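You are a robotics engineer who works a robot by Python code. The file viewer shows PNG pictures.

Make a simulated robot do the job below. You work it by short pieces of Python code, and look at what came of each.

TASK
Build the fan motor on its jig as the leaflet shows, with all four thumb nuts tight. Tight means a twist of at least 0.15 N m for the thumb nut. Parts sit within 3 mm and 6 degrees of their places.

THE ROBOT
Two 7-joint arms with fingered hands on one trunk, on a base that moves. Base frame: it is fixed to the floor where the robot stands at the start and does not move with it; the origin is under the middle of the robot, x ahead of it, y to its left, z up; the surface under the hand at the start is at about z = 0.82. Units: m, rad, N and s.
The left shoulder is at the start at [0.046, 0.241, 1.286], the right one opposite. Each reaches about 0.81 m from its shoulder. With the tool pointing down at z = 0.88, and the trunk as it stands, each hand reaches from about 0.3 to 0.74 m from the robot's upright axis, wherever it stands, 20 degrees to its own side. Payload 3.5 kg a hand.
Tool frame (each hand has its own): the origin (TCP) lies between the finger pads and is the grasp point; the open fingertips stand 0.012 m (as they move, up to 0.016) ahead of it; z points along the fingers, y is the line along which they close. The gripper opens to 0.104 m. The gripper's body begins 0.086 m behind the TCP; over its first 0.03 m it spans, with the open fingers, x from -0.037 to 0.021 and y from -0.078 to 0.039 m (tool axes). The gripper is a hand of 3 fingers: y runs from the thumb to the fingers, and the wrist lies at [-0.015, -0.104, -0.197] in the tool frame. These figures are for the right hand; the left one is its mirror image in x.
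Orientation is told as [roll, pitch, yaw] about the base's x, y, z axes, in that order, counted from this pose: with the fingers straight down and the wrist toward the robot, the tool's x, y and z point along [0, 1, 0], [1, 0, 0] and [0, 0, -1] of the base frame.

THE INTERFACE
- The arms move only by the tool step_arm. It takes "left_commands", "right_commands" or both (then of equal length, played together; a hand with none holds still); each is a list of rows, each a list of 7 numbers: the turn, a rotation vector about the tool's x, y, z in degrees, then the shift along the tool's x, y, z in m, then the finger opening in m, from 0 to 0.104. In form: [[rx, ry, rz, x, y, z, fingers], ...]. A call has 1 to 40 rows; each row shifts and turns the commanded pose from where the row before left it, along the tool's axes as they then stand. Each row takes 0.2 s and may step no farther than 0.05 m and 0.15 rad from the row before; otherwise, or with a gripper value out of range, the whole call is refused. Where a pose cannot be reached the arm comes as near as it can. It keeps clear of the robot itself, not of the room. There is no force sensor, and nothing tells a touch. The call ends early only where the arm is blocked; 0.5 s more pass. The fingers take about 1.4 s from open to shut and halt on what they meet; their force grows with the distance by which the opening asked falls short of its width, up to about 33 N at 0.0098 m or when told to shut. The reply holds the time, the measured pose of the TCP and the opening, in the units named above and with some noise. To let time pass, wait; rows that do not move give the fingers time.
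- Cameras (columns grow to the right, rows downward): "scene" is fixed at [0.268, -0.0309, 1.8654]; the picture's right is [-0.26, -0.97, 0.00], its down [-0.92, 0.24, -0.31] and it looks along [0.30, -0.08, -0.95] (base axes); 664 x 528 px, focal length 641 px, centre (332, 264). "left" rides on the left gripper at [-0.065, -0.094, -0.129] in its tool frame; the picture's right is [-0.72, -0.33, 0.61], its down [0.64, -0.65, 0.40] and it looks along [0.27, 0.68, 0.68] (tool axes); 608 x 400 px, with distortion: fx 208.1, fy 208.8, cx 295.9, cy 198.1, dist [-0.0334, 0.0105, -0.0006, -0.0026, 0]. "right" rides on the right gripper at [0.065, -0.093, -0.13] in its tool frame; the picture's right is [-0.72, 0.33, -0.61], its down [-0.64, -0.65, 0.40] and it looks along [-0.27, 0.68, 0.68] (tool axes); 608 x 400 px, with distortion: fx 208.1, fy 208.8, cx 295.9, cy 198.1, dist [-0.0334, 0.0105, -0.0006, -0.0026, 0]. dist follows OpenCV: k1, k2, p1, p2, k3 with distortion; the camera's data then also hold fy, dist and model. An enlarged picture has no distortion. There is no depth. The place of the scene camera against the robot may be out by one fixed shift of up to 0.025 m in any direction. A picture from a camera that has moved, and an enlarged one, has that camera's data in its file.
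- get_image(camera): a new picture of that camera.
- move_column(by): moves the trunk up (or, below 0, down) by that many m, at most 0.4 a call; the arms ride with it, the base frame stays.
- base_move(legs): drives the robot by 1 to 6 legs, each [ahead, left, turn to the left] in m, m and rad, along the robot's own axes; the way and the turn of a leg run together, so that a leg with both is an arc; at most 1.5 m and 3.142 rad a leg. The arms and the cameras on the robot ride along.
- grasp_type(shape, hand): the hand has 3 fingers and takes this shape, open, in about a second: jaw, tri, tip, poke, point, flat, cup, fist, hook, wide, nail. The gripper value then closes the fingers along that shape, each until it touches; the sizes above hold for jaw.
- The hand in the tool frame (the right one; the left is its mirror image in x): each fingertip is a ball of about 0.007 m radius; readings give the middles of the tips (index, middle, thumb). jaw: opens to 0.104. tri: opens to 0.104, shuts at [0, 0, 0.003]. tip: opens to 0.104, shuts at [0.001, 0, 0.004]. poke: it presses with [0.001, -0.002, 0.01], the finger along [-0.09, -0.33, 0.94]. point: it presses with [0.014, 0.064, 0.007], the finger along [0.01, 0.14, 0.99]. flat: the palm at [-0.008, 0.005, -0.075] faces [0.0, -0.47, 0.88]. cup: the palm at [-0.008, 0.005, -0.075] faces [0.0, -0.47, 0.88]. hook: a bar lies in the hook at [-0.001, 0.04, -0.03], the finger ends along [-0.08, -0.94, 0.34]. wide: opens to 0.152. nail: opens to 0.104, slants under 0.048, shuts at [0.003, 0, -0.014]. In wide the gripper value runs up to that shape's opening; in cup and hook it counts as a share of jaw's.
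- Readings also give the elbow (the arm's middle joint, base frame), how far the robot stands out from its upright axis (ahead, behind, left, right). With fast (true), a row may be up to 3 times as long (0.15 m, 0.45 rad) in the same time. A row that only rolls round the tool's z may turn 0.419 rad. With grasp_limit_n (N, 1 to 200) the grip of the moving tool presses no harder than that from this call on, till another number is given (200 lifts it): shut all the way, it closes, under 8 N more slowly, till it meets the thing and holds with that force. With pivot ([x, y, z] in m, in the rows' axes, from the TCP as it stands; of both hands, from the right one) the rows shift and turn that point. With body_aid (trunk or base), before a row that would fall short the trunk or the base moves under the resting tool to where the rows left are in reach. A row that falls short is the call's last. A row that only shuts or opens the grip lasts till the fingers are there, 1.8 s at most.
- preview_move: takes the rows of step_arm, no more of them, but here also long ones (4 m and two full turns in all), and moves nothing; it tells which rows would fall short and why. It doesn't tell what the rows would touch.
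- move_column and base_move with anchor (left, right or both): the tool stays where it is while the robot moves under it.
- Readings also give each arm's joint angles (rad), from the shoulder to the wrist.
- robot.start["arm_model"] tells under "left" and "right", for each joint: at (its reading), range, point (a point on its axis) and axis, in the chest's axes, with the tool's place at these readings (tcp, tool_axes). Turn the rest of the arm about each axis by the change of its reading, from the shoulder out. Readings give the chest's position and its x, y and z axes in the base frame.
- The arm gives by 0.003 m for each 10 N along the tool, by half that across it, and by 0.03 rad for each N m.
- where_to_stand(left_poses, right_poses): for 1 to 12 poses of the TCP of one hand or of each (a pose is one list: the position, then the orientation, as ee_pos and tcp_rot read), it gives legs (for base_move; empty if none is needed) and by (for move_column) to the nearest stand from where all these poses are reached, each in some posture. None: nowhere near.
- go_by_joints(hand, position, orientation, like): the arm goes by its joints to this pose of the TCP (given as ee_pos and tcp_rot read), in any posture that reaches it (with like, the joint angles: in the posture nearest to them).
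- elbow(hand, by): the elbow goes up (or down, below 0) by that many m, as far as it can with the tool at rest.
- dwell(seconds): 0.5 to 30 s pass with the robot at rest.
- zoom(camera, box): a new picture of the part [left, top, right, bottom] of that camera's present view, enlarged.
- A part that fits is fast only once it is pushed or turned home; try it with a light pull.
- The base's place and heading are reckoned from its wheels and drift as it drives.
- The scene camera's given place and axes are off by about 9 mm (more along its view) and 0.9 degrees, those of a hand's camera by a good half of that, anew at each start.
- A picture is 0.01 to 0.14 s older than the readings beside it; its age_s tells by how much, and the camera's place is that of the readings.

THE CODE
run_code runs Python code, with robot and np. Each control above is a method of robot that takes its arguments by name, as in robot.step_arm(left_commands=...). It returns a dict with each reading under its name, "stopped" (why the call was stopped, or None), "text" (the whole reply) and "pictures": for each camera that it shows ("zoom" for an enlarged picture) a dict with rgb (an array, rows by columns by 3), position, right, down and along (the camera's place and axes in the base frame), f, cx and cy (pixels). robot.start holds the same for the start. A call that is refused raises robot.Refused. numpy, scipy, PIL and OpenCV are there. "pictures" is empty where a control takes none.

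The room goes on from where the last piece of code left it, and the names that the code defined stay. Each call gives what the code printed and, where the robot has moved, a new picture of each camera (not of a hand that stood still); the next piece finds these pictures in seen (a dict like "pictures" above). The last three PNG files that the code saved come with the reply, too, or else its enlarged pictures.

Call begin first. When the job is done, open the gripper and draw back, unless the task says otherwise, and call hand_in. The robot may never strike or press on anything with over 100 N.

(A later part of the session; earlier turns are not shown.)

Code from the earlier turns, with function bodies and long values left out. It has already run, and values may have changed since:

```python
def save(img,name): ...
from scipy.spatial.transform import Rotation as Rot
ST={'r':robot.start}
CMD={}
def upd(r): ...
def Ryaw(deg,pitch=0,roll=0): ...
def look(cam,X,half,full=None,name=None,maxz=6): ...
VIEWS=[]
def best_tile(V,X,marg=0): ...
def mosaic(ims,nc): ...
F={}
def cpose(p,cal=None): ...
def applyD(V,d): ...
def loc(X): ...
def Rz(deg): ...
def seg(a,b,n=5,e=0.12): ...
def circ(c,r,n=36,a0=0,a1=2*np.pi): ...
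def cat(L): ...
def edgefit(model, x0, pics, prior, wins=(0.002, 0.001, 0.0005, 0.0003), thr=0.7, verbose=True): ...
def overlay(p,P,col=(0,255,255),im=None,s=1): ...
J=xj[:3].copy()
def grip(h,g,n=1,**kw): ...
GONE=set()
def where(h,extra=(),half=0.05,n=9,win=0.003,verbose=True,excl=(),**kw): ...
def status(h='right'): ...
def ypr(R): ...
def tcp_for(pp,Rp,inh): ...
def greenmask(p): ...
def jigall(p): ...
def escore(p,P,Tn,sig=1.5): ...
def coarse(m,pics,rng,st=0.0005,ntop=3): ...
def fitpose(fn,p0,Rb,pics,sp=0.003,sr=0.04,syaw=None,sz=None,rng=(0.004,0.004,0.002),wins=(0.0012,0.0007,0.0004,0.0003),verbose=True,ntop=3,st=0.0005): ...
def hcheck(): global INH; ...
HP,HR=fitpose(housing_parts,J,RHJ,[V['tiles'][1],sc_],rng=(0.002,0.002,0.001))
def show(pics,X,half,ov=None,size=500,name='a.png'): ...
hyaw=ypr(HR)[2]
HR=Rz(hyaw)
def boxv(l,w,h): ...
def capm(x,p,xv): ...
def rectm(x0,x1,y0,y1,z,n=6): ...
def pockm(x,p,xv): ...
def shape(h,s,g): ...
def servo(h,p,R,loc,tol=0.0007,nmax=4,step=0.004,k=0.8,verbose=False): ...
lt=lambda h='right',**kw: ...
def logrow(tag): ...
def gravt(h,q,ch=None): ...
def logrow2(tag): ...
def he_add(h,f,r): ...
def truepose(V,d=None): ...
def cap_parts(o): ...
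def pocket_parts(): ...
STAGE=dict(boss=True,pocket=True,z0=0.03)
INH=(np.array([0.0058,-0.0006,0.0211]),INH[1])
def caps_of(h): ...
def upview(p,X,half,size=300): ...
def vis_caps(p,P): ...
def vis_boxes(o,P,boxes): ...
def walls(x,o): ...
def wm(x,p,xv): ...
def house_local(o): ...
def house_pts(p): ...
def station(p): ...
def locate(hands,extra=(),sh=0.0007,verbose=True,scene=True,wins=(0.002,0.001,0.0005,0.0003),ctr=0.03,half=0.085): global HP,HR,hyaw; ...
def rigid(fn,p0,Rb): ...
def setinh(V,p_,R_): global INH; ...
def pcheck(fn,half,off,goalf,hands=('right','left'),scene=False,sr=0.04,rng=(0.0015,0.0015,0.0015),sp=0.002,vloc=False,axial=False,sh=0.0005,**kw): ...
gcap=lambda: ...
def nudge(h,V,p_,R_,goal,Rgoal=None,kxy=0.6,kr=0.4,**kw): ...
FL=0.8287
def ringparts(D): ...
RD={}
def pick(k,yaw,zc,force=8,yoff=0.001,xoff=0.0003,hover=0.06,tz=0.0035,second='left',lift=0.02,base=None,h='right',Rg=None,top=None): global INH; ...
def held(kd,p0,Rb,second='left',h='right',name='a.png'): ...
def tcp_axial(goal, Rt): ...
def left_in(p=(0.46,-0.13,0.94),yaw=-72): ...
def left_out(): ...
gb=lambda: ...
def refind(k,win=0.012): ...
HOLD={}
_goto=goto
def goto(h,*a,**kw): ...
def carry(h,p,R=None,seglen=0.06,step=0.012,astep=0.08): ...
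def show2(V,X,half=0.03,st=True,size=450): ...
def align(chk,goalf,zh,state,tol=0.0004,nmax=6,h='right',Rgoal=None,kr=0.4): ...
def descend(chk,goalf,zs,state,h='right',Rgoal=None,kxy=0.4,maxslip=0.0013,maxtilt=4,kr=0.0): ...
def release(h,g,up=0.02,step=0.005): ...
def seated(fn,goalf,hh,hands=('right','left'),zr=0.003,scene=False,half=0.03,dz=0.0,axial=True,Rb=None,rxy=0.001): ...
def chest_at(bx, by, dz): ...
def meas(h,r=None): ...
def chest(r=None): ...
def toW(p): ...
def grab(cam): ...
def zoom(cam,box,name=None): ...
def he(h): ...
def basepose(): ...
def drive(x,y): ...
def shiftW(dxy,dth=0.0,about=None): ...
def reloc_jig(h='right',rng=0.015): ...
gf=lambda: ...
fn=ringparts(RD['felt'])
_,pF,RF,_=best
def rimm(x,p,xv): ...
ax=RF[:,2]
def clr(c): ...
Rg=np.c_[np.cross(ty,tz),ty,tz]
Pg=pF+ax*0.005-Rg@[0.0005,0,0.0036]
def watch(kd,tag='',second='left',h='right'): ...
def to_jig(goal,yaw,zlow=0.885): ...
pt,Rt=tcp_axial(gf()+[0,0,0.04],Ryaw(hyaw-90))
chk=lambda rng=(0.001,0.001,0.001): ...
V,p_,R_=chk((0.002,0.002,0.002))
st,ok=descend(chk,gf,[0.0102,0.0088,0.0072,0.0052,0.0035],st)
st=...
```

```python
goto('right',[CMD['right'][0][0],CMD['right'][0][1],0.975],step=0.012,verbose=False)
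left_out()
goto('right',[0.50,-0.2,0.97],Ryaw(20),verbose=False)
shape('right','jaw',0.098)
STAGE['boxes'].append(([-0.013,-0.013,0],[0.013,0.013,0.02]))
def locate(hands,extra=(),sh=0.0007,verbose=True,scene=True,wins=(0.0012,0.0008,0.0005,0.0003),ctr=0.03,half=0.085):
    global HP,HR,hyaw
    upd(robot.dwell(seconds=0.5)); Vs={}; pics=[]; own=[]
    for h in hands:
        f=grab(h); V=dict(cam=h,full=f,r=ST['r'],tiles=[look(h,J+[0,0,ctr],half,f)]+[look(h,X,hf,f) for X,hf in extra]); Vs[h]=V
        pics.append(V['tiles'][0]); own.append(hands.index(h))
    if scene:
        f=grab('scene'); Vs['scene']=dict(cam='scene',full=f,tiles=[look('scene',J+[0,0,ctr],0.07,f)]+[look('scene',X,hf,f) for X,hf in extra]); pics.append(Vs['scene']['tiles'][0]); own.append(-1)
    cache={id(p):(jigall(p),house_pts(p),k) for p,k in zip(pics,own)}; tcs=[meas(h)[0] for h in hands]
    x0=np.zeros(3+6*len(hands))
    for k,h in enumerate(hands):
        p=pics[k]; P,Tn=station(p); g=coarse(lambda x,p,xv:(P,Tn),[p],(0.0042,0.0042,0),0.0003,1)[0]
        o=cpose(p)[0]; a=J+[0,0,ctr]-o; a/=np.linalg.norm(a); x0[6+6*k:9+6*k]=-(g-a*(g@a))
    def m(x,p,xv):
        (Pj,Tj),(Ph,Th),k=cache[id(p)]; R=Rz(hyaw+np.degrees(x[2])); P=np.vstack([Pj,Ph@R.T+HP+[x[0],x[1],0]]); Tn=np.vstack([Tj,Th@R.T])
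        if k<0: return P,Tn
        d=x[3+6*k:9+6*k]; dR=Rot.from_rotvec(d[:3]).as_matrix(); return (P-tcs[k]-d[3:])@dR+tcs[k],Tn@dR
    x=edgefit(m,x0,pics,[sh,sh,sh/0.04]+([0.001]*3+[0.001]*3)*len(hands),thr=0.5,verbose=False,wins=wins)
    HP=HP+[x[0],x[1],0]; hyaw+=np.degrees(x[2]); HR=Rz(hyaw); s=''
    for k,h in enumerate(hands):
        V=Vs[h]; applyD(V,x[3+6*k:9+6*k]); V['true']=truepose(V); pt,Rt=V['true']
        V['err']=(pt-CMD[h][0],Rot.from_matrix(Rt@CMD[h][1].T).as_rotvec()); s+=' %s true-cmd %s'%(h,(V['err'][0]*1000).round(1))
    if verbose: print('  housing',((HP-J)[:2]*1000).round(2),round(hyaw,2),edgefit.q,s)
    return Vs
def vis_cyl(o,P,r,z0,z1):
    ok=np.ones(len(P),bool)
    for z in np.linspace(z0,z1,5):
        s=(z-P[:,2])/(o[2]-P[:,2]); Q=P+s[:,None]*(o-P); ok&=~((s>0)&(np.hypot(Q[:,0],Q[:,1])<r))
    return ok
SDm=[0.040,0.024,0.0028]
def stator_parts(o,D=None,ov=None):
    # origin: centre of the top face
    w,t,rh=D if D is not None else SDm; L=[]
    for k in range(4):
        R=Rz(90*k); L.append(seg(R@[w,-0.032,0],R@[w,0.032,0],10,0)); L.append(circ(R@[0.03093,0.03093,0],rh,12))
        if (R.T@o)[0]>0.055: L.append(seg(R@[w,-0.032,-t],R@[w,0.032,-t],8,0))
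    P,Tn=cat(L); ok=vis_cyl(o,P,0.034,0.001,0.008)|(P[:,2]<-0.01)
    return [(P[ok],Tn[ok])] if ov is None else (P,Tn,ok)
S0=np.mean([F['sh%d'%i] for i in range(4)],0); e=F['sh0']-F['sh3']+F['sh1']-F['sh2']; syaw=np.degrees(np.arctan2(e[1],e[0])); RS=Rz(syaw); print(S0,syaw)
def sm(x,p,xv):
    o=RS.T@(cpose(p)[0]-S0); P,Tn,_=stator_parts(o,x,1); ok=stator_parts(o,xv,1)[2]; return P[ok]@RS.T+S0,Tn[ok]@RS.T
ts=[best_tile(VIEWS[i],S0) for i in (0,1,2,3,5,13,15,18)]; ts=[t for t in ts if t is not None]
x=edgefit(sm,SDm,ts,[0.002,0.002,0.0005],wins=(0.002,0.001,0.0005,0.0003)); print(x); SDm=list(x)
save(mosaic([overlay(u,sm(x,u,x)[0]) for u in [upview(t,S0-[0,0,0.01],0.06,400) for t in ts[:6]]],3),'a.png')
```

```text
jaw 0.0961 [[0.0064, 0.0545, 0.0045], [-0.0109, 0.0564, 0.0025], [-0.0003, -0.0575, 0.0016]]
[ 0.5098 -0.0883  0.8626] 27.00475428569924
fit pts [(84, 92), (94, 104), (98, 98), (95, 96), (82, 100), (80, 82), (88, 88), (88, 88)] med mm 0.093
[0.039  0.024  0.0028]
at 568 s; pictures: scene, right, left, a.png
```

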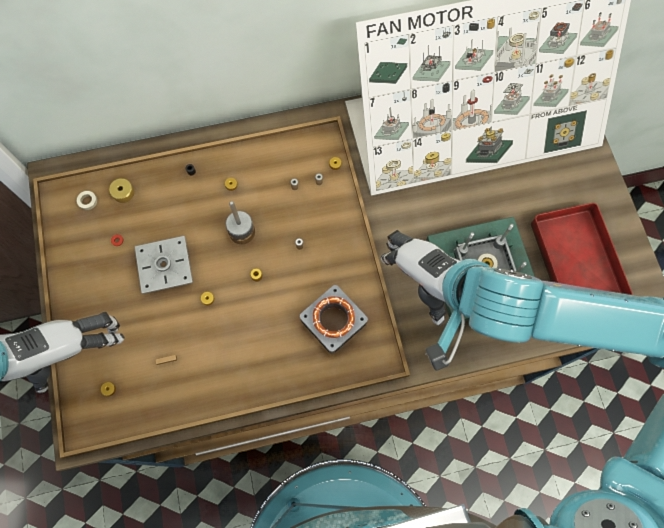

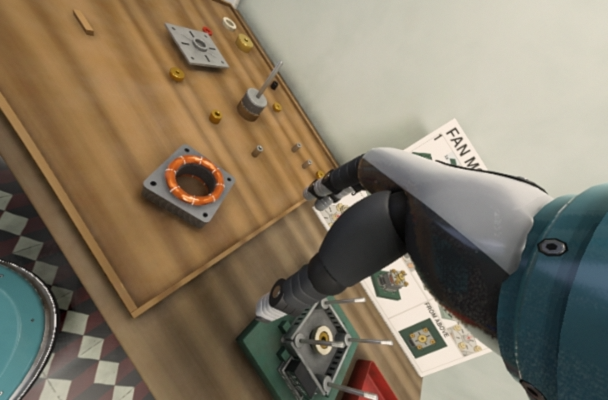

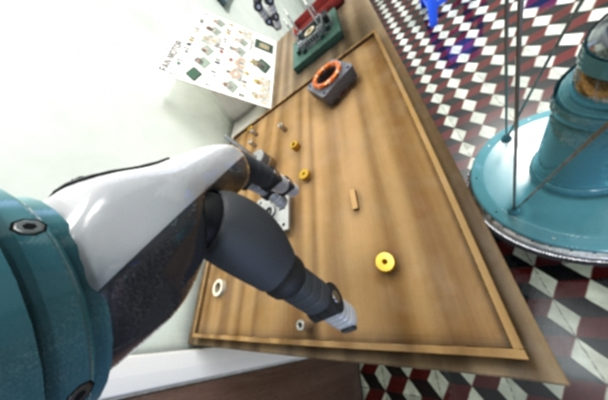

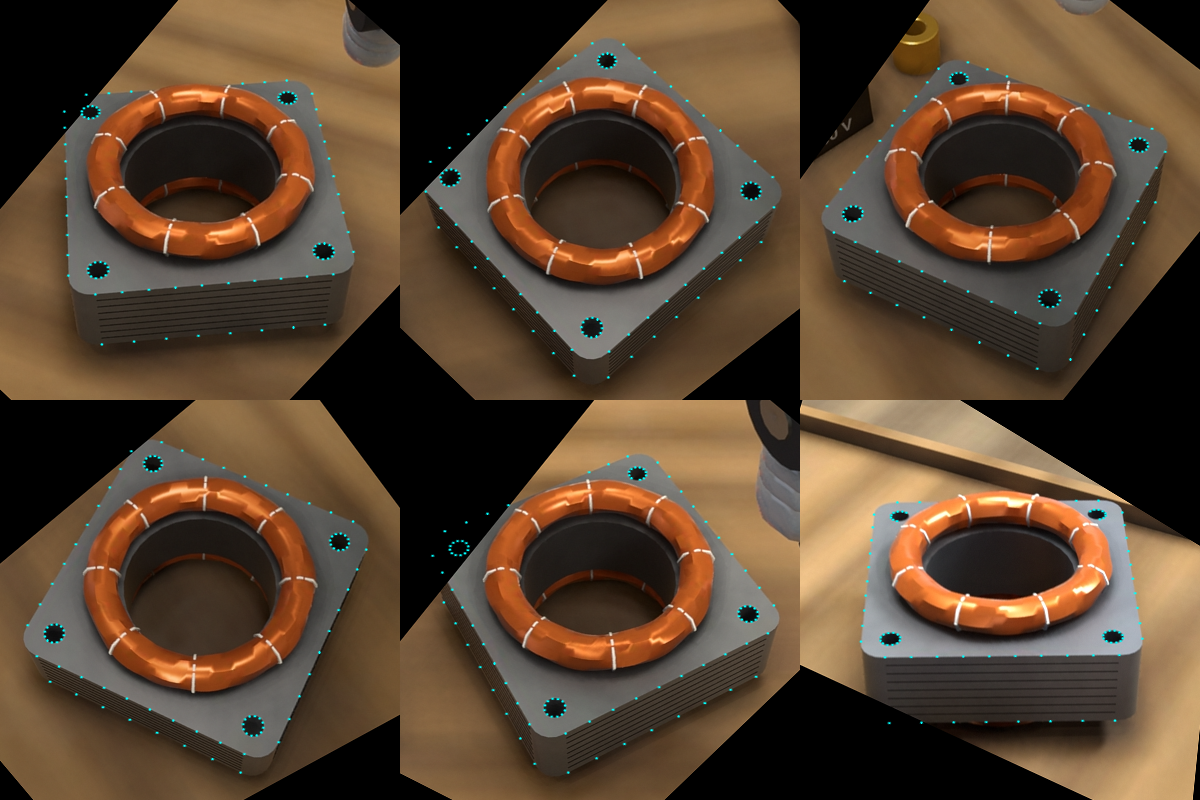

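```python
Rg=Ryaw(syaw); Pg=S0+[0,0,-0.0115]-Rg@[-0.001,0,0.0035]
goto('right',Pg+[0,0,0.06],Rg,verbose=False); goto('right',Pg+[0,0,0.035],step=0.012,verbose=False)
V=servo('right',Pg+[0,0,0.026],Rg,lt(),tol=0.001)
V=servo('right',Pg,Rg,lt(),tol=0.0006,nmax=3,k=0.6)
grip('right',0.084,2); grip('right',0.0,3,grasp_limit_n=200); status()
for i in range(4): GONE.add('sh%d'%i)
HOLD['right']=0.06
goto('right',Pg+[0,0,0.008],step=0.003)
def watchg(fn,p0,Rb,half,tag='',second='left',rng=(0.002,0.002,0.003),**kw):
    V=where('right',[p0],half=half,verbose=False); pics=[V['tiles'][0]]
    if second: pics.append(where(second,[p0],half=half,verbose=False)['tiles'][0])
    p_,R_=fitpose(fn,p0,Rb,pics,rng=rng,verbose=False,**kw); setinh(V,p_,R_)
    print(tag,'t',ST['r']['clock'],'pos',p_,'in hand',(INH[0]*1000).round(1),'ypr',ypr(R_),'sc %.2f'%fitpose.s,ST['r']['right_grip_width'],'t-c',(V['err'][0]*1000).round(1))
    show(pics,p_,half,fitpose.ov,size=450); V['pics']=pics; return V,p_,R_
V,p_,R_=watchg(stator_parts,S0+[0,0,0.007],RS,0.06)
upd(robot.dwell(seconds=5)); V,p_,R_=watchg(stator_parts,p_,R_,0.06)
```

```text
servo err [ 0.3 -2.1 -1.1] rot 0.32
  servo err [-0.2  0.2  0. ] rot 0.21
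  servo err [0.3 1.  1.2] rot 0.20
  servo err [ 0.2  0.  -0. ] rot 0.21
chest [0.1307, -0.0011, 1.2072] q [0.859, 0.674, -1.199, 2.159, 0.449, -1.304, 0.864] grip 0.0687 [[0.0058, 0.0434, 0.0045], [-0.0104, 0.0442, 0.0044], [-0.0003, -0.0424, 0.0034]] ["right joints allow a turn about the tool's z of: [0.873, -3.84]"]
right at [ 0.5102 -0.0861  0.8602] err mm [ 0.9  1.3 -2.4] rot err deg [-0.05  0.1  -0.21] grip 0.0687 t 579.7
 t 580.7 pos [ 0.5101 -0.0877  0.8704] in hand [-1.  -0.1 -7.9] ypr [-0.2   0.16 26.66] sc 3.04 0.0687 t-c [ 0.4  0.6 -0. ]
 t 586.7 pos [ 0.5101 -0.0876  0.8702] in hand [-0.9 -0.1 -7.8] ypr [ 0.16 -0.04 27.26] sc 2.93 0.0686 t-c [ 0.4  0.6 -0.2]
at 587 s; pictures: scene, right, a.png
```

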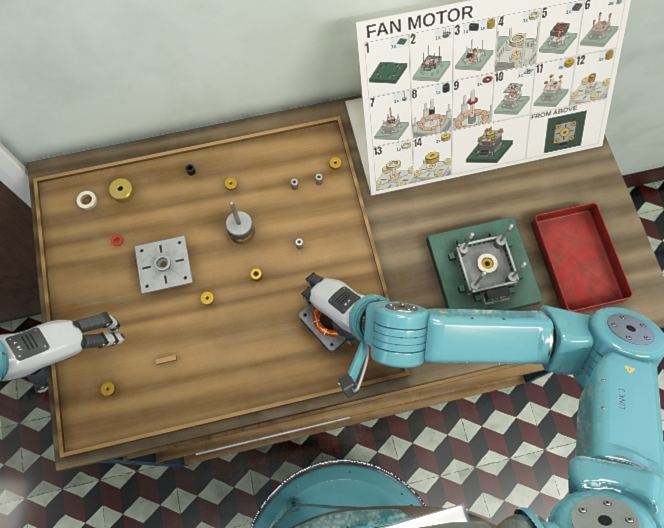

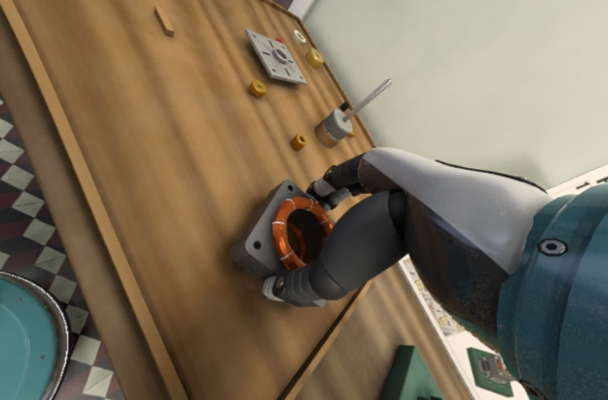

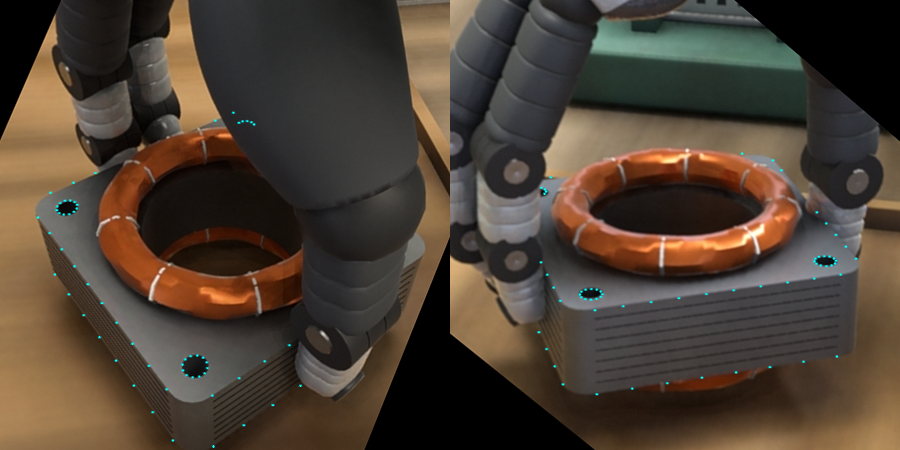

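```python
gs=lambda: HP+[0,0,0.049]; RSg=lambda: Rz(hyaw-90)
c=CMD['right'][0]; carry('right',[c[0],c[1],0.91],step=0.008)
pt,Rt=tcp_for(gs()+[0,0,0.087],RSg(),INH)
carry('right',[0.52,-0.2,0.92],Rt); carry('right',[0.52,-0.22,pt[2]],Rt); carry('right',pt,Rt)
left_in((0.47,-0.13,0.95))
BOX0=list(STAGE['boxes'])
def chk(rng=(0.001,0.001,0.001)):
    zt=(CMD['right'][0]+CMD['right'][1]@INH[0]-HP)[2]
    STAGE['boxes']=BOX0+[([-0.038,-0.038,zt-0.0235],[0.038,0.038,zt-0.001]),([-0.028,-0.028,zt-0.033],[0.028,0.028,zt-0.02])]
    return pcheck(stator_parts,0.055,[0,0,-0.008],gs,rng=rng,sr=0.02)
LOCKW=dict(ctr=0.035,half=0.085)
st=chk((0.002,0.002,0.002))
nudge('right',*st,gs()+[0,0,0.076],RSg(),kxy=0.8,kr=0.7,step=0.005); st=chk()
st=align(chk,gs,0.0695,st,Rgoal=RSg,kr=0.5)
show2(st[0],gs()+[0,0,0.045],0.06,size=560)
```

```text
part-goal [ 0.81  1.52 86.43] tilt [-0.3 -1.2] yaw -91.3 slip [0.1 0.1 0.7] sc 3.23 H [ 0.3 -0.1] 88.0 t-c [0.7 1.4 0.1]
  part-goal [-0.97  0.08 76.19] tilt [ 0.1 -0.5] yaw -89.9 slip [ 0.1 -0.1 -0.1] sc 3.33 H [ 0.3 -0.1] 88.0 t-c [-0.3  1.2  0.2]
  part-goal [ 0.1  -0.42 68.77] tilt [ 0.1 -0. ] yaw -89.8 slip [-0.   0.2  0.2] sc 3.26 H [ 0.3 -0.1] 88.0 t-c [-0.   0.7 -0.4]
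  part-goal [-0.37 -0.98 69.64] tilt [ 0.2 -0.2] yaw -88.6 slip [-0.7  0.1  0.1] sc 3.30 H [ 0.3 -0.1] 88.0 t-c [-0.5  0.5 -0.2]
  part-goal [ 0.06 -0.01 69.72] tilt [-0.2  0.1] yaw -89.6 slip [ 0.2 -0.1 -0.1] sc 3.29 H [ 0.3 -0.1] 88.0 t-c [-0.2  0.8 -0.1]
at 607 s; pictures: scene, right, left, a.png
```

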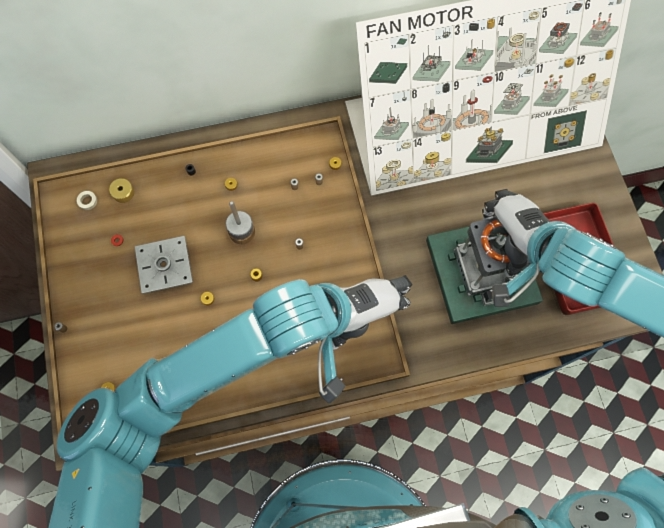

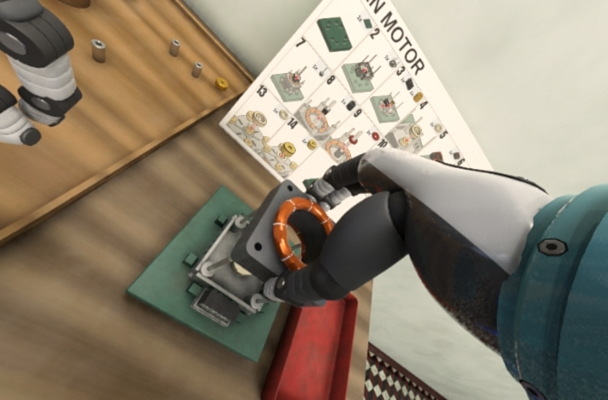

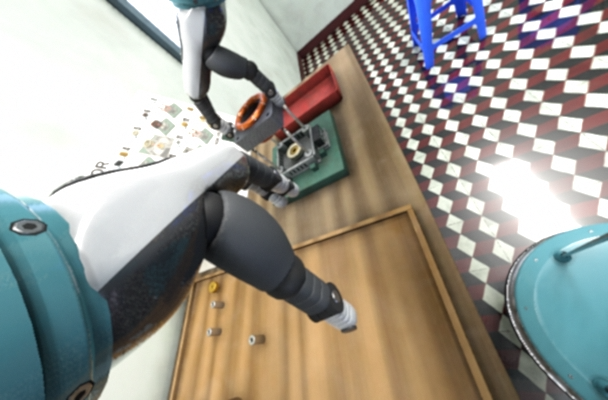

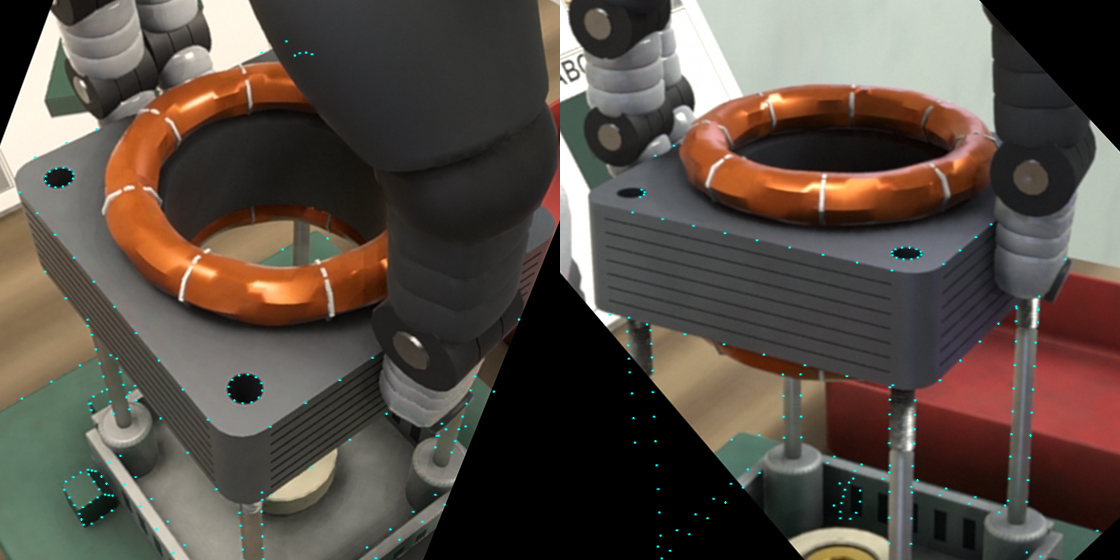

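```python
st,ok=descend(chk,gs,[0.0675,0.066,0.0645,0.063,0.061,0.058,0.054],st,Rgoal=RSg,kr=0.3,maxtilt=2)
if ok: st,ok=descend(chk,gs,[0.048,0.041,0.034,0.026,0.018,0.010,0.004],st,Rgoal=RSg,kr=0.3,maxtilt=2)
show2(st[0],st[1]+[0,0,-0.01],0.06,size=500,st=False)
```

```text
part-goal [ 0.07  1.18 67.24] tilt [-0.4 -0.1] yaw -90.6 slip [0.8 0.2 0.3] sc 3.31 H [ 0.3 -0.1] 88.0 t-c [-0.4  1.2 -0. ]
  part-goal [ 0.63 -0.   66.14] tilt [-0.4 -0. ] yaw -90.5 slip [-0.1 -0.2 -0.2] sc 3.28 H [ 0.3 -0.1] 88.0 t-c [ 0.4  0.5 -0.1]
  part-goal [-0.03 -0.13 63.86] tilt [ 0.2 -0.3] yaw -90.5 slip [-0.1  0.1  0.2] sc 3.34 H [ 0.3 -0.1] 88.0 t-c [-0.1  0.5 -0.6]
  part-goal [ 0.32  0.5  62.93] tilt [0.2 0.1] yaw -90.1 slip [-0.1 -0.1 -0.2] sc 3.38 H [ 0.3 -0.1] 87.9 t-c [ 0.3  1.2 -0.9]
  part-goal [ 0.61  0.13 61.31] tilt [ 0.2 -0.1] yaw -90.2 slip [-0.   0.   0.1] sc 3.39 H [ 0.3 -0. ] 87.9 t-c [ 0.7  1.1 -0.5]
  part-goal [ 0.22 -0.53 58.39] tilt [-0.1 -0. ] yaw -89.4 slip [-0.6  0.1  0.1] sc 3.33 H [ 0.1 -0.7] 88.3 t-c [0.3 0.4 0. ]
  part-goal [ 0.13 -0.11 53.89] tilt [-0.1 -0.1] yaw -90.2 slip [ 0.3 -0.1 -0. ] sc 3.28 H [ 0.3 -0.6] 88.5 t-c [ 0.5  0.4 -0.1]
  part-goal [ 0.02  0.16 48.34] tilt [-0.1  0. ] yaw -90.0 slip [ 0.  -0.  -0.2] sc 3.16 H [ 0.3 -0.5] 88.3 t-c [0.5 0.7 0.1]
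  part-goal [-0.48 -0.29 40.73] tilt [-0.1 -0.1] yaw -90.1 slip [-0.1 -0.1  0.3] sc 2.20 H [ 0.1 -0.5] 88.3 t-c [-0.1  0.4  0.1]
  part-goal [-0.08 -0.05 33.53] tilt [-0.2  0. ] yaw -91.0 slip [ 0.4 -0.   0.1] sc 2.00 H [0.2 0.1] 87.7 t-c [ 0.3  0.7 -0.3]
  part-goal [ 0.08 -0.02 26.11] tilt [-0.  -0.1] yaw -89.1 slip [-0.7 -0.   0.1] sc 1.85 H [0.2 0.1] 87.6 t-c [ 0.5  1.4 -0.1]
  part-goal [-0.42 -0.85 18.4 ] tilt [ 0. -0.] yaw -90.0 slip [-0.2  0.1  0.1] sc 1.88 H [ 0.5 -0.5] 88.2 t-c [0.1 0.2 0.4]
  part-goal [-0.2  -0.04  8.61] tilt [-0.1 -0.6] yaw -90.5 slip [ 0.4 -0.1  0.2] sc 1.97 H [ 0.6 -0.7] 88.3 t-c [ 0.3 -0.  -0.8]
  part-goal [-0.66 -0.36  4.86] tilt [0.2 0.2] yaw -90.0 slip [ 0.  -0.1 -0.4] sc 2.16 H [ 0.6 -0.8] 88.3 t-c [-0.1 -0.4 -0.3]
at 628 s; pictures: scene, right, a.png
```

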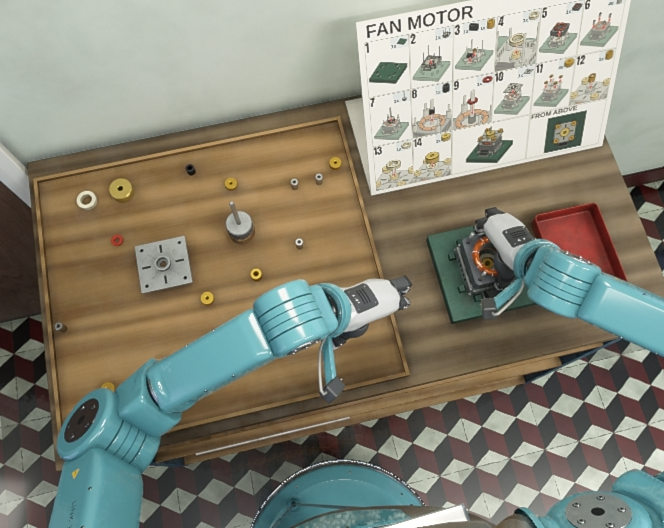

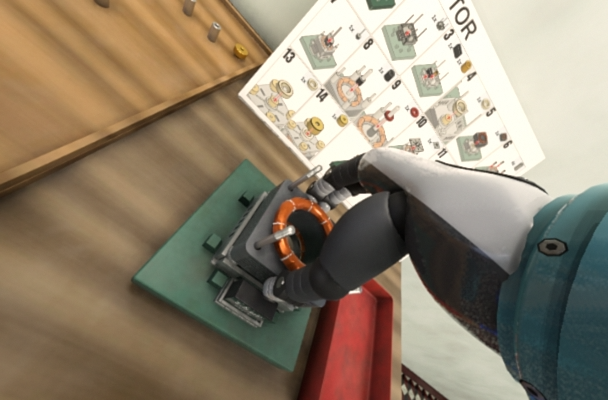

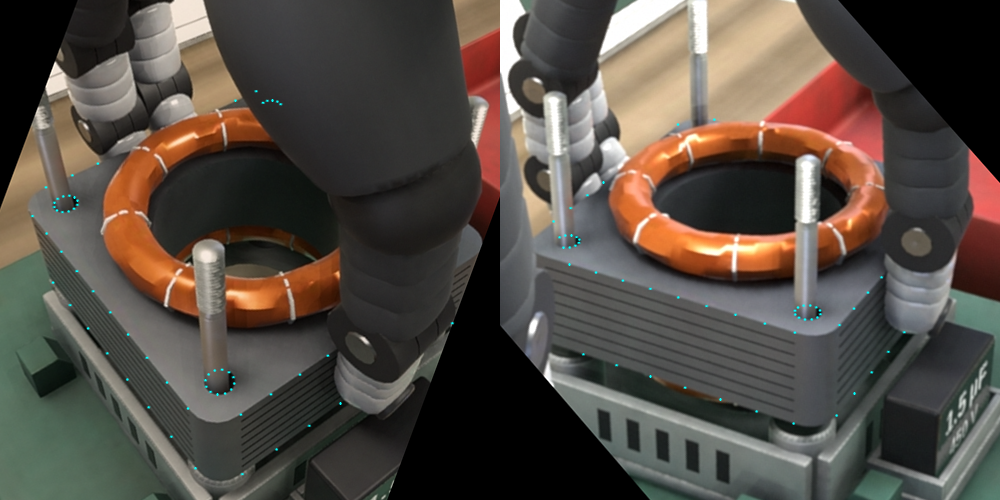

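```python
st,ok=descend(chk,gs,[0.002,0.0003],st,Rgoal=RSg,kr=0.0,maxtilt=2)
release('right',0.096,0.07,step=0.01)
goto('right',CMD['right'][0]+[0,0,0.025],verbose=False)
STAGE['boxes']=BOX0+[([-0.038,-0.038,0.0255],[0.038,0.038,0.048]),([-0.026,-0.026,0.02],[0.026,0.026,0.056])]
STAGE['z0']=0.052
st=seated(stator_parts,gs,-0.008,half=0.055,axial=False,Rb=RSg(),scene=True,zr=0.002)
show2(st[0],st[1]+[0,0,-0.005],0.06,size=450)
```

```text
part-goal [ 0.13 -0.66  2.41] tilt [0.2 0.3] yaw -90.0 slip [-0.  0. -0.] sc 1.89 H [ 0.6 -0.7] 88.4 t-c [ 0.3 -0.7  0.1]
  part-goal [-0.18  0.02  0.37] tilt [0.  0.1] yaw -90.1 slip [-0.  -0.   0.1] sc 2.07 H [ 0.6 -0.7] 88.3 t-c [ 0.1 -0.4  0.3]
seated [-0.1   0.08  0.3 ] tilt [ 0.1 -0.1] sc 2.22 H [ 0.6 -0.7] 88.4
at 635 s; pictures: scene, right, a.png
```

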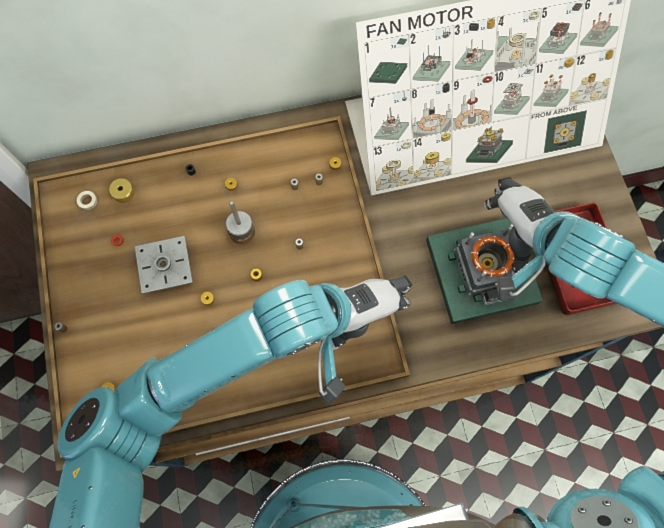

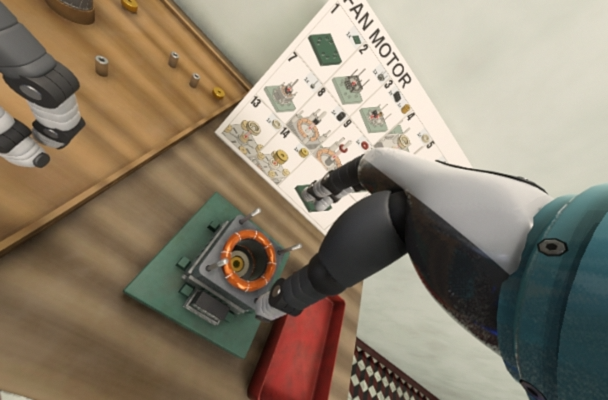

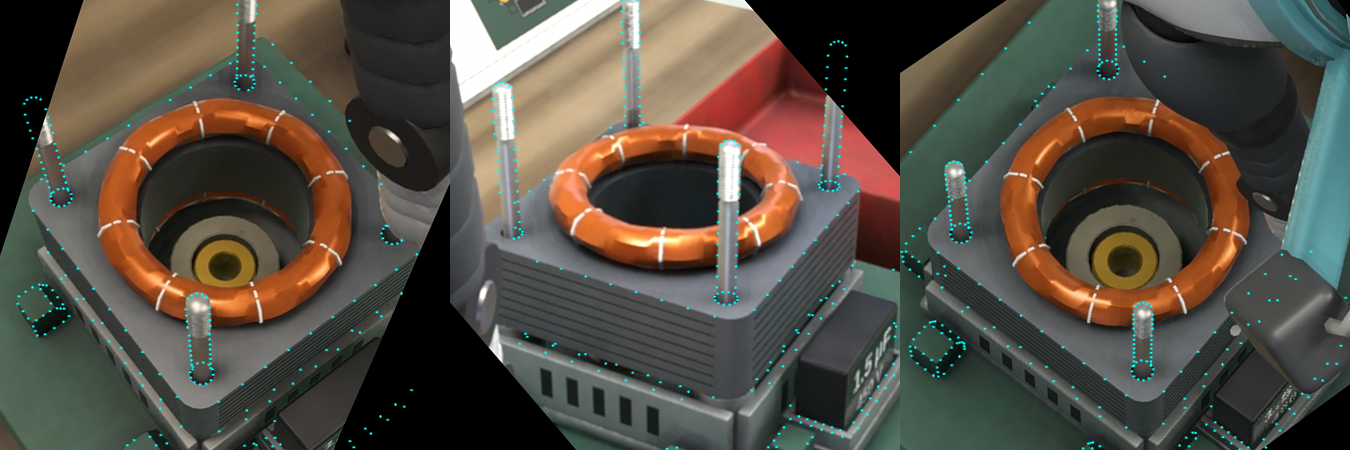

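```python
STP=(HR.T@(st[1]-HP),ypr(st[2])[2]-hyaw+90); print(STP)
def stator_local(o):
    R=Rz(STP[1]); P,Tn=stator_parts(R.T@(o-STP[0]))[0]; ok=(np.abs(P[:,:2]).max(1)>0.038)&(P[:,2]>-0.01); return [(P[ok]@R.T+STP[0],Tn[ok]@R.T)]
STAGE['more']=stator_local; STAGE['walls']=False; LOCKW=dict(ctr=0.045,half=0.085)
goto('right',[0.55,-0.3,0.99],verbose=False)
left_out()
goto('right',[0.58,-0.15,0.96],Ryaw(10),verbose=False)
shape('right','tri',0.024)
V,p_,R_=pick('sp1',10,0.0135,force=5,yoff=0.001,lift=0.004)
HOLD['right']=0.0015
upd(robot.dwell(seconds=4)); watch('sp');
```

```text
(array([0.0001, 0.0001, 0.0493]), np.float64(-0.01686553187607842))
tri 0.0232 [[0.0091, 0.0189, 0.0048], [-0.0088, 0.019, 0.0046], [-0.0002, -0.0198, 0.0036]]
  servo err [-1.1  0.6  1.8] rot 0.17
  servo err [-0.1  0.4 -0.3] rot 0.21
  servo err [-0.9  0.4 -0.1] rot 0.18
  servo err [ 0.2  0.2 -0. ] rot 0.23
grip 0.0035 [[0.0091, 0.0099, 0.0038], [-0.0083, 0.0066, 0.0038], [0.0013, -0.0105, 0.003]]
score 2.00 [(30, 43), (41, 47)]
held [2.  1.2 0.4] tilt [-0.5  0.6] in hand [ 1.5  2.1 16.7] grip 0.0032
 t 662.5 in hand [ 1.4  2.  16.7] tilt [-0.4  0.8] z 4.4 sc 2.01 0.0032 [[0.0091, 0.0099, 0.0038], [-0.0075, 0.0081, 0.0046], [0.0013, -0.0105, 0.003]]
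at 662 s; pictures: scene, right, left, a.png
```

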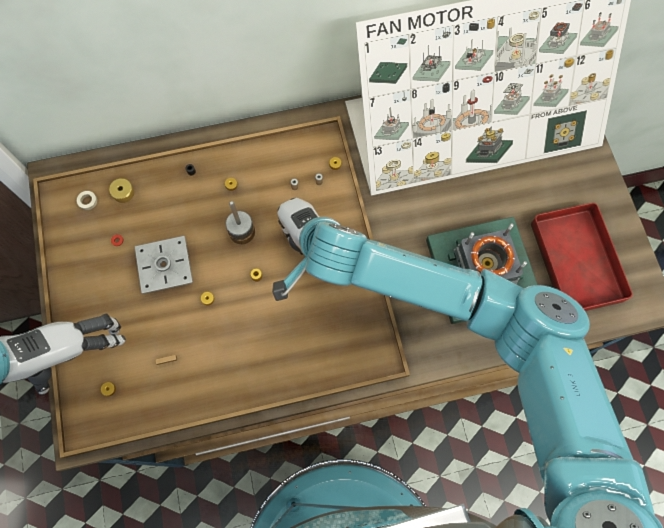

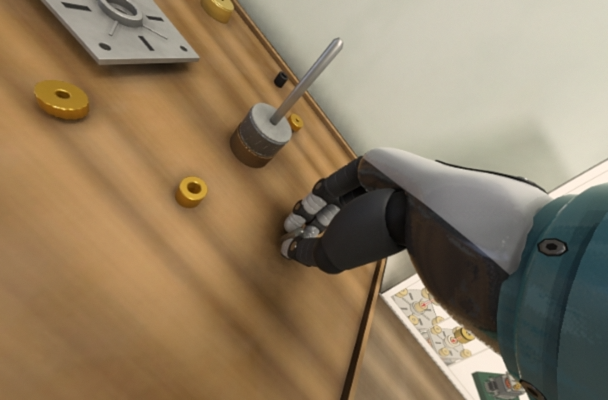

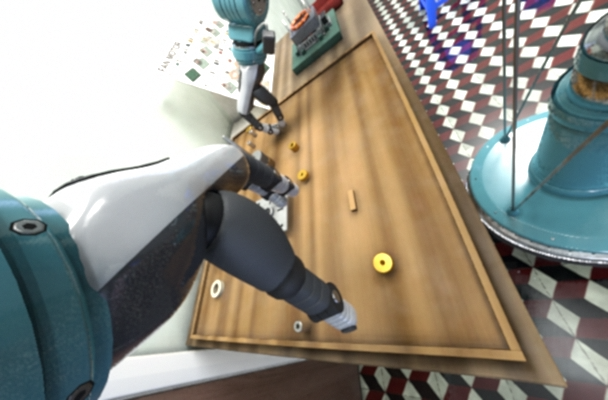

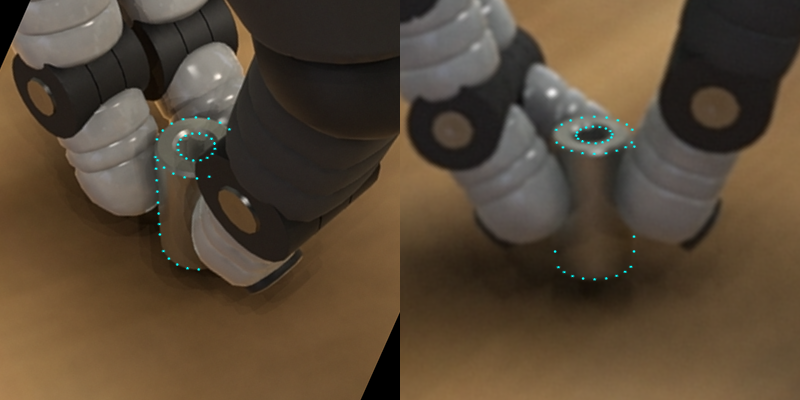

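```python
def gap(h='right'):
    t=ST['r'][h+'_fingertips']; return t[0][1]-t[2][1]
def goto(h,*a,**kw):
    r=_goto(h,*a,**kw)
    for k,w in HOLD.items():
        if gap(k)<w: raise Exception('part lost? gap %.4f at %s'%(gap(k),r[k+'_ee_pos']))
    if r['bad'] and HOLD: raise Exception('move fell short')
    return r
HOLD['right']=gap()-0.006
def studg(sx,sy,z):
    return lambda: HP+Rz(hyaw-90)@[0.03093*sx,0.03093*sy,0]+[0,0,z]
def hover_on(kd,goalf,ztip,yaw,travel=None,leftp=(0.47,-0.13,0.95),offz=0.002,come=True,tol=0.00035,half=0.03):
    global chk,fn
    fn=ringparts(RD[kd])
    if come:
        to_jig(goalf()+[0,0,travel or ztip+0.016],yaw)
        if leftp is not None: left_in(leftp)
    chk=lambda rng=(0.001,0.001,0.001): pcheck(fn,half,[0,0,offz],goalf,axial=True,rng=rng,sr=0.025)
    st=chk((0.002,0.002,0.002))
    nudge('right',*st,goalf()+[0,0,ztip+0.006],kxy=0.8,kr=0.6,step=0.005); st=chk()
    st=align(chk,goalf,ztip+0.002,st,tol=tol)
    show2(st[0],goalf()+[0,0,ztip+0.005],half); return st
g1=studg(1,-1,0.0493)
st=hover_on('sp',g1,0.0427,10)
```

```text
part-goal [ 1.96  0.46 58.14] tilt [0.4 0.7]  slip [-0.2  0.3  0.4] sc 2.45 H [ 0.7 -0.6] 88.4 t-c [ 1.7  0.7 -0.1]
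  part-goal [-0.11  0.06 48.35] tilt [0.6 0.3]  slip [ 0.1 -0.2 -0.1] sc 2.46 H [ 0.7 -0.6] 88.4 t-c [ 1.4  0.6 -0.6]
  part-goal [-0.19 -0.53 44.54] tilt [-0.2  0.2]  slip [-0.1  0.1  0.1] sc 2.29 H [ 0.7 -0.6] 88.4 t-c [ 1.1  0.2 -0.7]
  part-goal [-0.28 -0.42 44.58] tilt [0.2 0.3]  slip [ 0.  -0.1 -0. ] sc 2.26 H [ 0.7 -0.6] 88.4 t-c [ 1.  -0.1 -0.8]
  part-goal [ 0.13  0.75 44.48] tilt [-0.  -0.2]  slip [-0.1  0.2  0.1] sc 2.31 H [ 0.7 -0.6] 88.4 t-c [ 1.   0.8 -0.9]
  part-goal [ 0.11  0.72 44.45] tilt [ 0.  -0.3]  slip [-0. -0.  0.] sc 2.28 H [ 0.7 -0.6] 88.4 t-c [ 1.1  1.2 -1.1]
  part-goal [ 0.06 -0.16 45.58] tilt [-0.1 -0.1]  slip [ 0.1  0.1 -0.1] sc 2.23 H [ 0.7 -0.6] 88.4 t-c [ 1.1  0.8 -0.3]
at 686 s; pictures: scene, right, left, a.png
```

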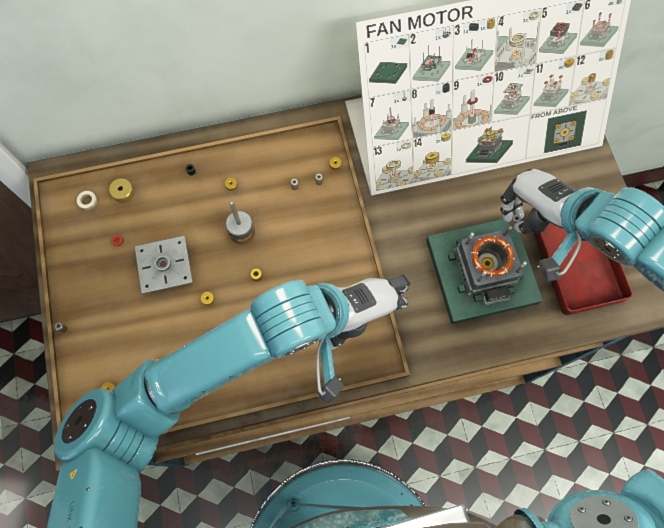

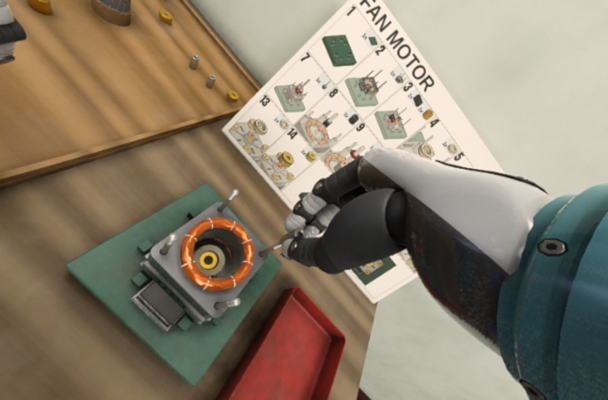

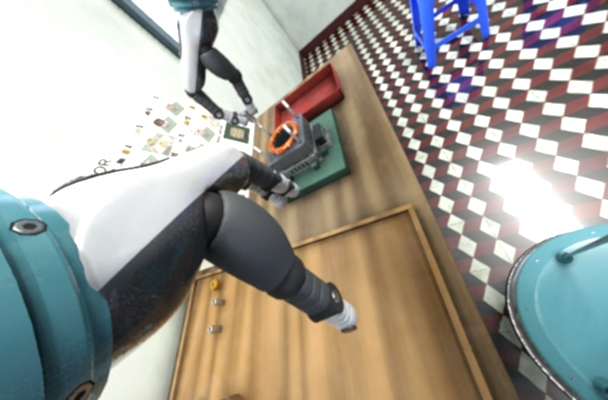

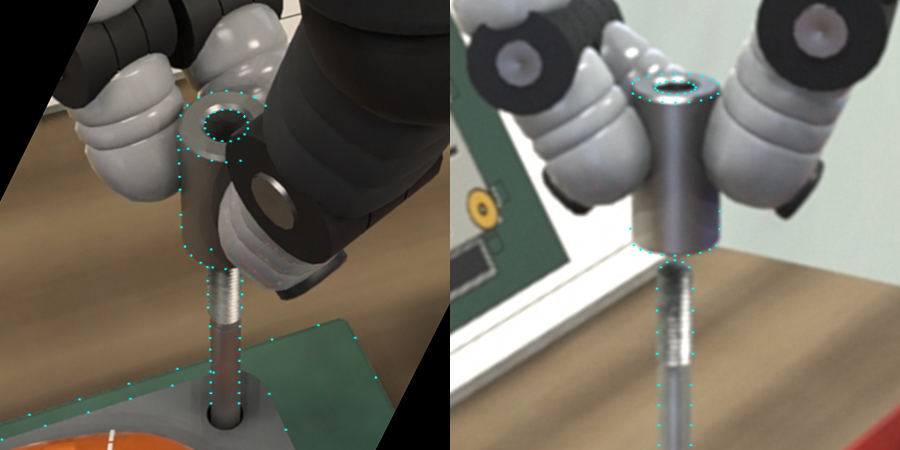

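```python
def slide_on(kd,goalf,ztip,zrel,gopen,st,up=0.04,check=True,zs=None):
    zs=zs or [ztip-0.001,ztip-0.003,ztip-0.0055]+[z for z in np.arange(ztip-0.011,zrel+0.003,-0.008)]+[zrel]
    st,ok=descend(chk,goalf,zs,st,maxtilt=4)
    if not ok: show2(st[0],st[1]+[0,0,0.005],0.03,st=False); raise Exception('caught')
    release('right',gopen,up,step=0.008)
    if check:
        st=seated(fn,goalf,RD[kd][0]/2,zr=0.002); show2(st[0],goalf()+[0,0,RD[kd][0]/2],0.035,st=False)
    return st
st=slide_on('sp',g1,0.0427,0.012,0.022,st)
```

```text
part-goal [ 0.7   0.42 41.31] tilt [0.3 0.2]  slip [-0.2 -0.2 -0. ] sc 2.20 H [ 0.7 -0.6] 88.4 t-c [ 1.9  1.4 -0.7]
  part-goal [ 0.42 -0.42 39.82] tilt [-0.1 -0.1]  slip [ 0.2 -0.  -0.1] sc 2.18 H [ 0.7 -0.6] 88.4 t-c [ 2.   0.5 -0.8]
  part-goal [-0.37  0.51 37.75] tilt [ 0.3 -0. ]  slip [-0.1 -0.2  0.1] sc 2.25 H [ 0.7 -0.6] 88.4 t-c [ 1.6  1.5 -0.1]
  part-goal [ 0.71  0.2  31.31] tilt [-0.2 -0.4]  slip [0.  0.5 0.3] sc 2.12 H [ 0.7 -0.6] 88.4 t-c [ 2.   1.3 -0.2]
  part-goal [-0.19 -0.51 23.27] tilt [ 0.  -0.3]  slip [ 0.1 -0.  -0.1] sc 2.22 H [ 0.6 -0.6] 88.4 t-c [ 1.3  0.6 -0.7]
  part-goal [-0.21 -0.06 17.08] tilt [-0.5 -0.4]  slip [ 0.  -0.2 -0.3] sc 1.50 H [ 0.6 -0.6] 88.4 t-c [1.5 0.9 0.4]
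  part-goal [ 0.48 -0.5  12.41] tilt [-0.3  1.4]  slip [ 0.   0.  -0.2] sc 1.42 H [ 0.7 -0.6] 88.4 t-c [2.1 0.4 0.6]
seated [ 0.27 -0.06 -0.02] tilt [-1.3  1.1] sc 1.79 H [ 0.6 -0.6] 88.4
at 700 s; pictures: scene, right, a.png
```

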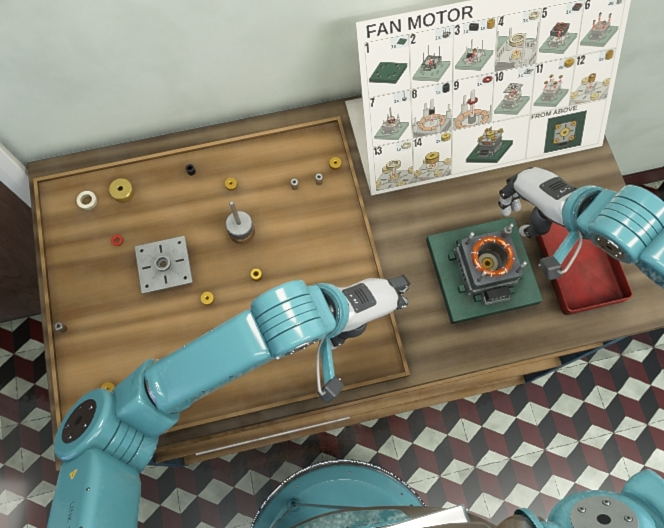

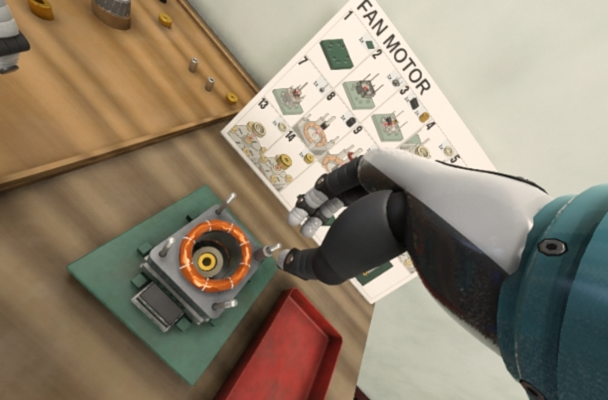

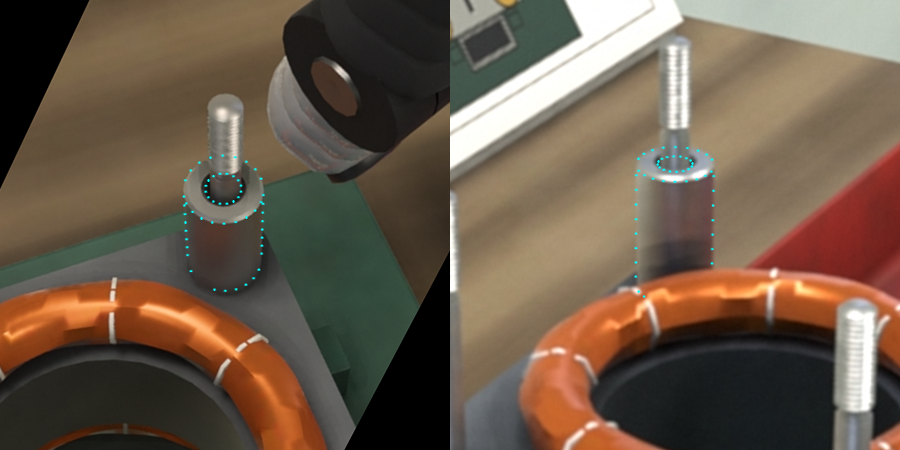

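```python
STAGE['z0']=0.072
def back_to_tray(p=(0.60,-0.17,0.96),yaw=10,zc=0.975):
    c=CMD['right'][0]; goto('right',[c[0],c[1],max(zc,c[2])],step=0.012,verbose=False)
    left_out(); goto('right',[p[0],p[1],max(zc,c[2])],Ryaw(yaw),verbose=False); goto('right',p,verbose=False)
back_to_tray(); grip('right',0.024,2)
V,p_,R_=pick('sp2',10,0.0135,force=5,yoff=0.0018,xoff=0.001,lift=0.006,second=None)
HOLD['right']=gap()-0.006; print(gap())
g2=studg(-1,-1,0.0493)
st=hover_on('sp',g2,0.0427,10)
if np.linalg.norm((st[1]-g2())[:2])<0.0008 and fitpose.s>1.6: st=slide_on('sp',g2,0.0427,0.014,0.022,st)
```

```text
servo err [0.3 0.4 0.6] rot 0.18
  servo err [ 0.3  0.3 -0.5] rot 0.08
grip 0.0027 [[0.0091, 0.0089, 0.0035], [-0.0091, 0.0081, 0.0035], [0.0007, -0.0097, 0.003]]
score 1.94 [(32, 41)]
held [ 1.5 -0.4 -1. ] tilt [1.8 0.6] in hand [ 0.3  2.9 17.2] grip 0.0024
0.0186
  part-goal [-0.16 -0.47 59.54] tilt [0.5 0.3]  slip [-0.1 -1.3 -1. ] sc 2.49 H [ 0.7 -0.6] 88.4 t-c [ 1.2 -0.2 -0.1]
  part-goal [ 0.23  0.26 48.64] tilt [-0.4  0.6]  slip [ 0.  -0.  -0.2] sc 2.53 H [ 0.7 -0.6] 88.4 t-c [ 1.4  0.2 -0.4]
  part-goal [-0.13  0.69 45.03] tilt [-0. -0.]  slip [ 0.1 -0.2 -0.2] sc 2.31 H [ 0.7 -0.6] 88.4 t-c [ 1.4  0.7 -0.2]
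  part-goal [-0.03  0.67 44.99] tilt [0.1 0.2]  slip [-0.1  0.   0.1] sc 2.32 H [ 0.7 -0.6] 88.4 t-c [1.4 1.1 0.2]
  part-goal [-0.12 -0.44 44.99] tilt [-0.5 -0.6]  slip [-0.   0.3  0.3] sc 2.51 H [ 0.7 -0.6] 88.3 t-c [1.  0.4 0.7]
  part-goal [-0.03  0.05 44.71] tilt [-0.5 -1.6]  slip [0.4 0.1 0.2] sc 2.37 H [ 0.7 -0.6] 88.4 t-c [0.9 0.1 1. ]
  part-goal [ 1.03  0.34 41.6 ] tilt [ 0.7 -1.3]  slip [-0.1 -0.3  0. ] sc 2.50 H [ 0.7 -0.6] 88.4 t-c [2.2 0.6 0.9]
  part-goal [ 0.4   0.31 38.97] tilt [ 1.1 -1.3]  slip [-0.2 -0.1 -0.1] sc 2.45 H [ 0.7 -0.6] 88.4 t-c [2.1 0.9 0.1]
  part-goal [ 0.23  0.82 37.91] tilt [ 0.3 -0.3]  slip [ 0.5 -0.3 -0.9] sc 2.32 H [ 0.7 -0.6] 88.4 t-c [ 2.5  1.1 -0.1]
  part-goal [ 0.09 -0.44 31.34] tilt [0.5 1. ]  slip [-0.7  0.   0.3] sc 2.40 H [ 0.7 -0.6] 88.4 t-c [ 2.2  0.9 -0.1]
  part-goal [-0.52 -0.51 23.64] tilt [0.6 0.8]  slip [0.1 0.2 0.1] sc 2.34 H [ 0.7 -0.6] 88.4 t-c [ 1.5  0.5 -0.1]
  part-goal [-0.49 -0.38 14.77] tilt [1.  1.2]  slip [ 0.3 -0.3 -0.1] sc 1.79 H [ 0.7 -0.6] 88.4 t-c [1.6 0.2 0.6]
seated [ 0.14 -0.16  0.18] tilt [ 0.5 -0. ] sc 2.28 H [ 0.7 -0.6] 88.4
at 753 s; pictures: scene, right, a.png
```

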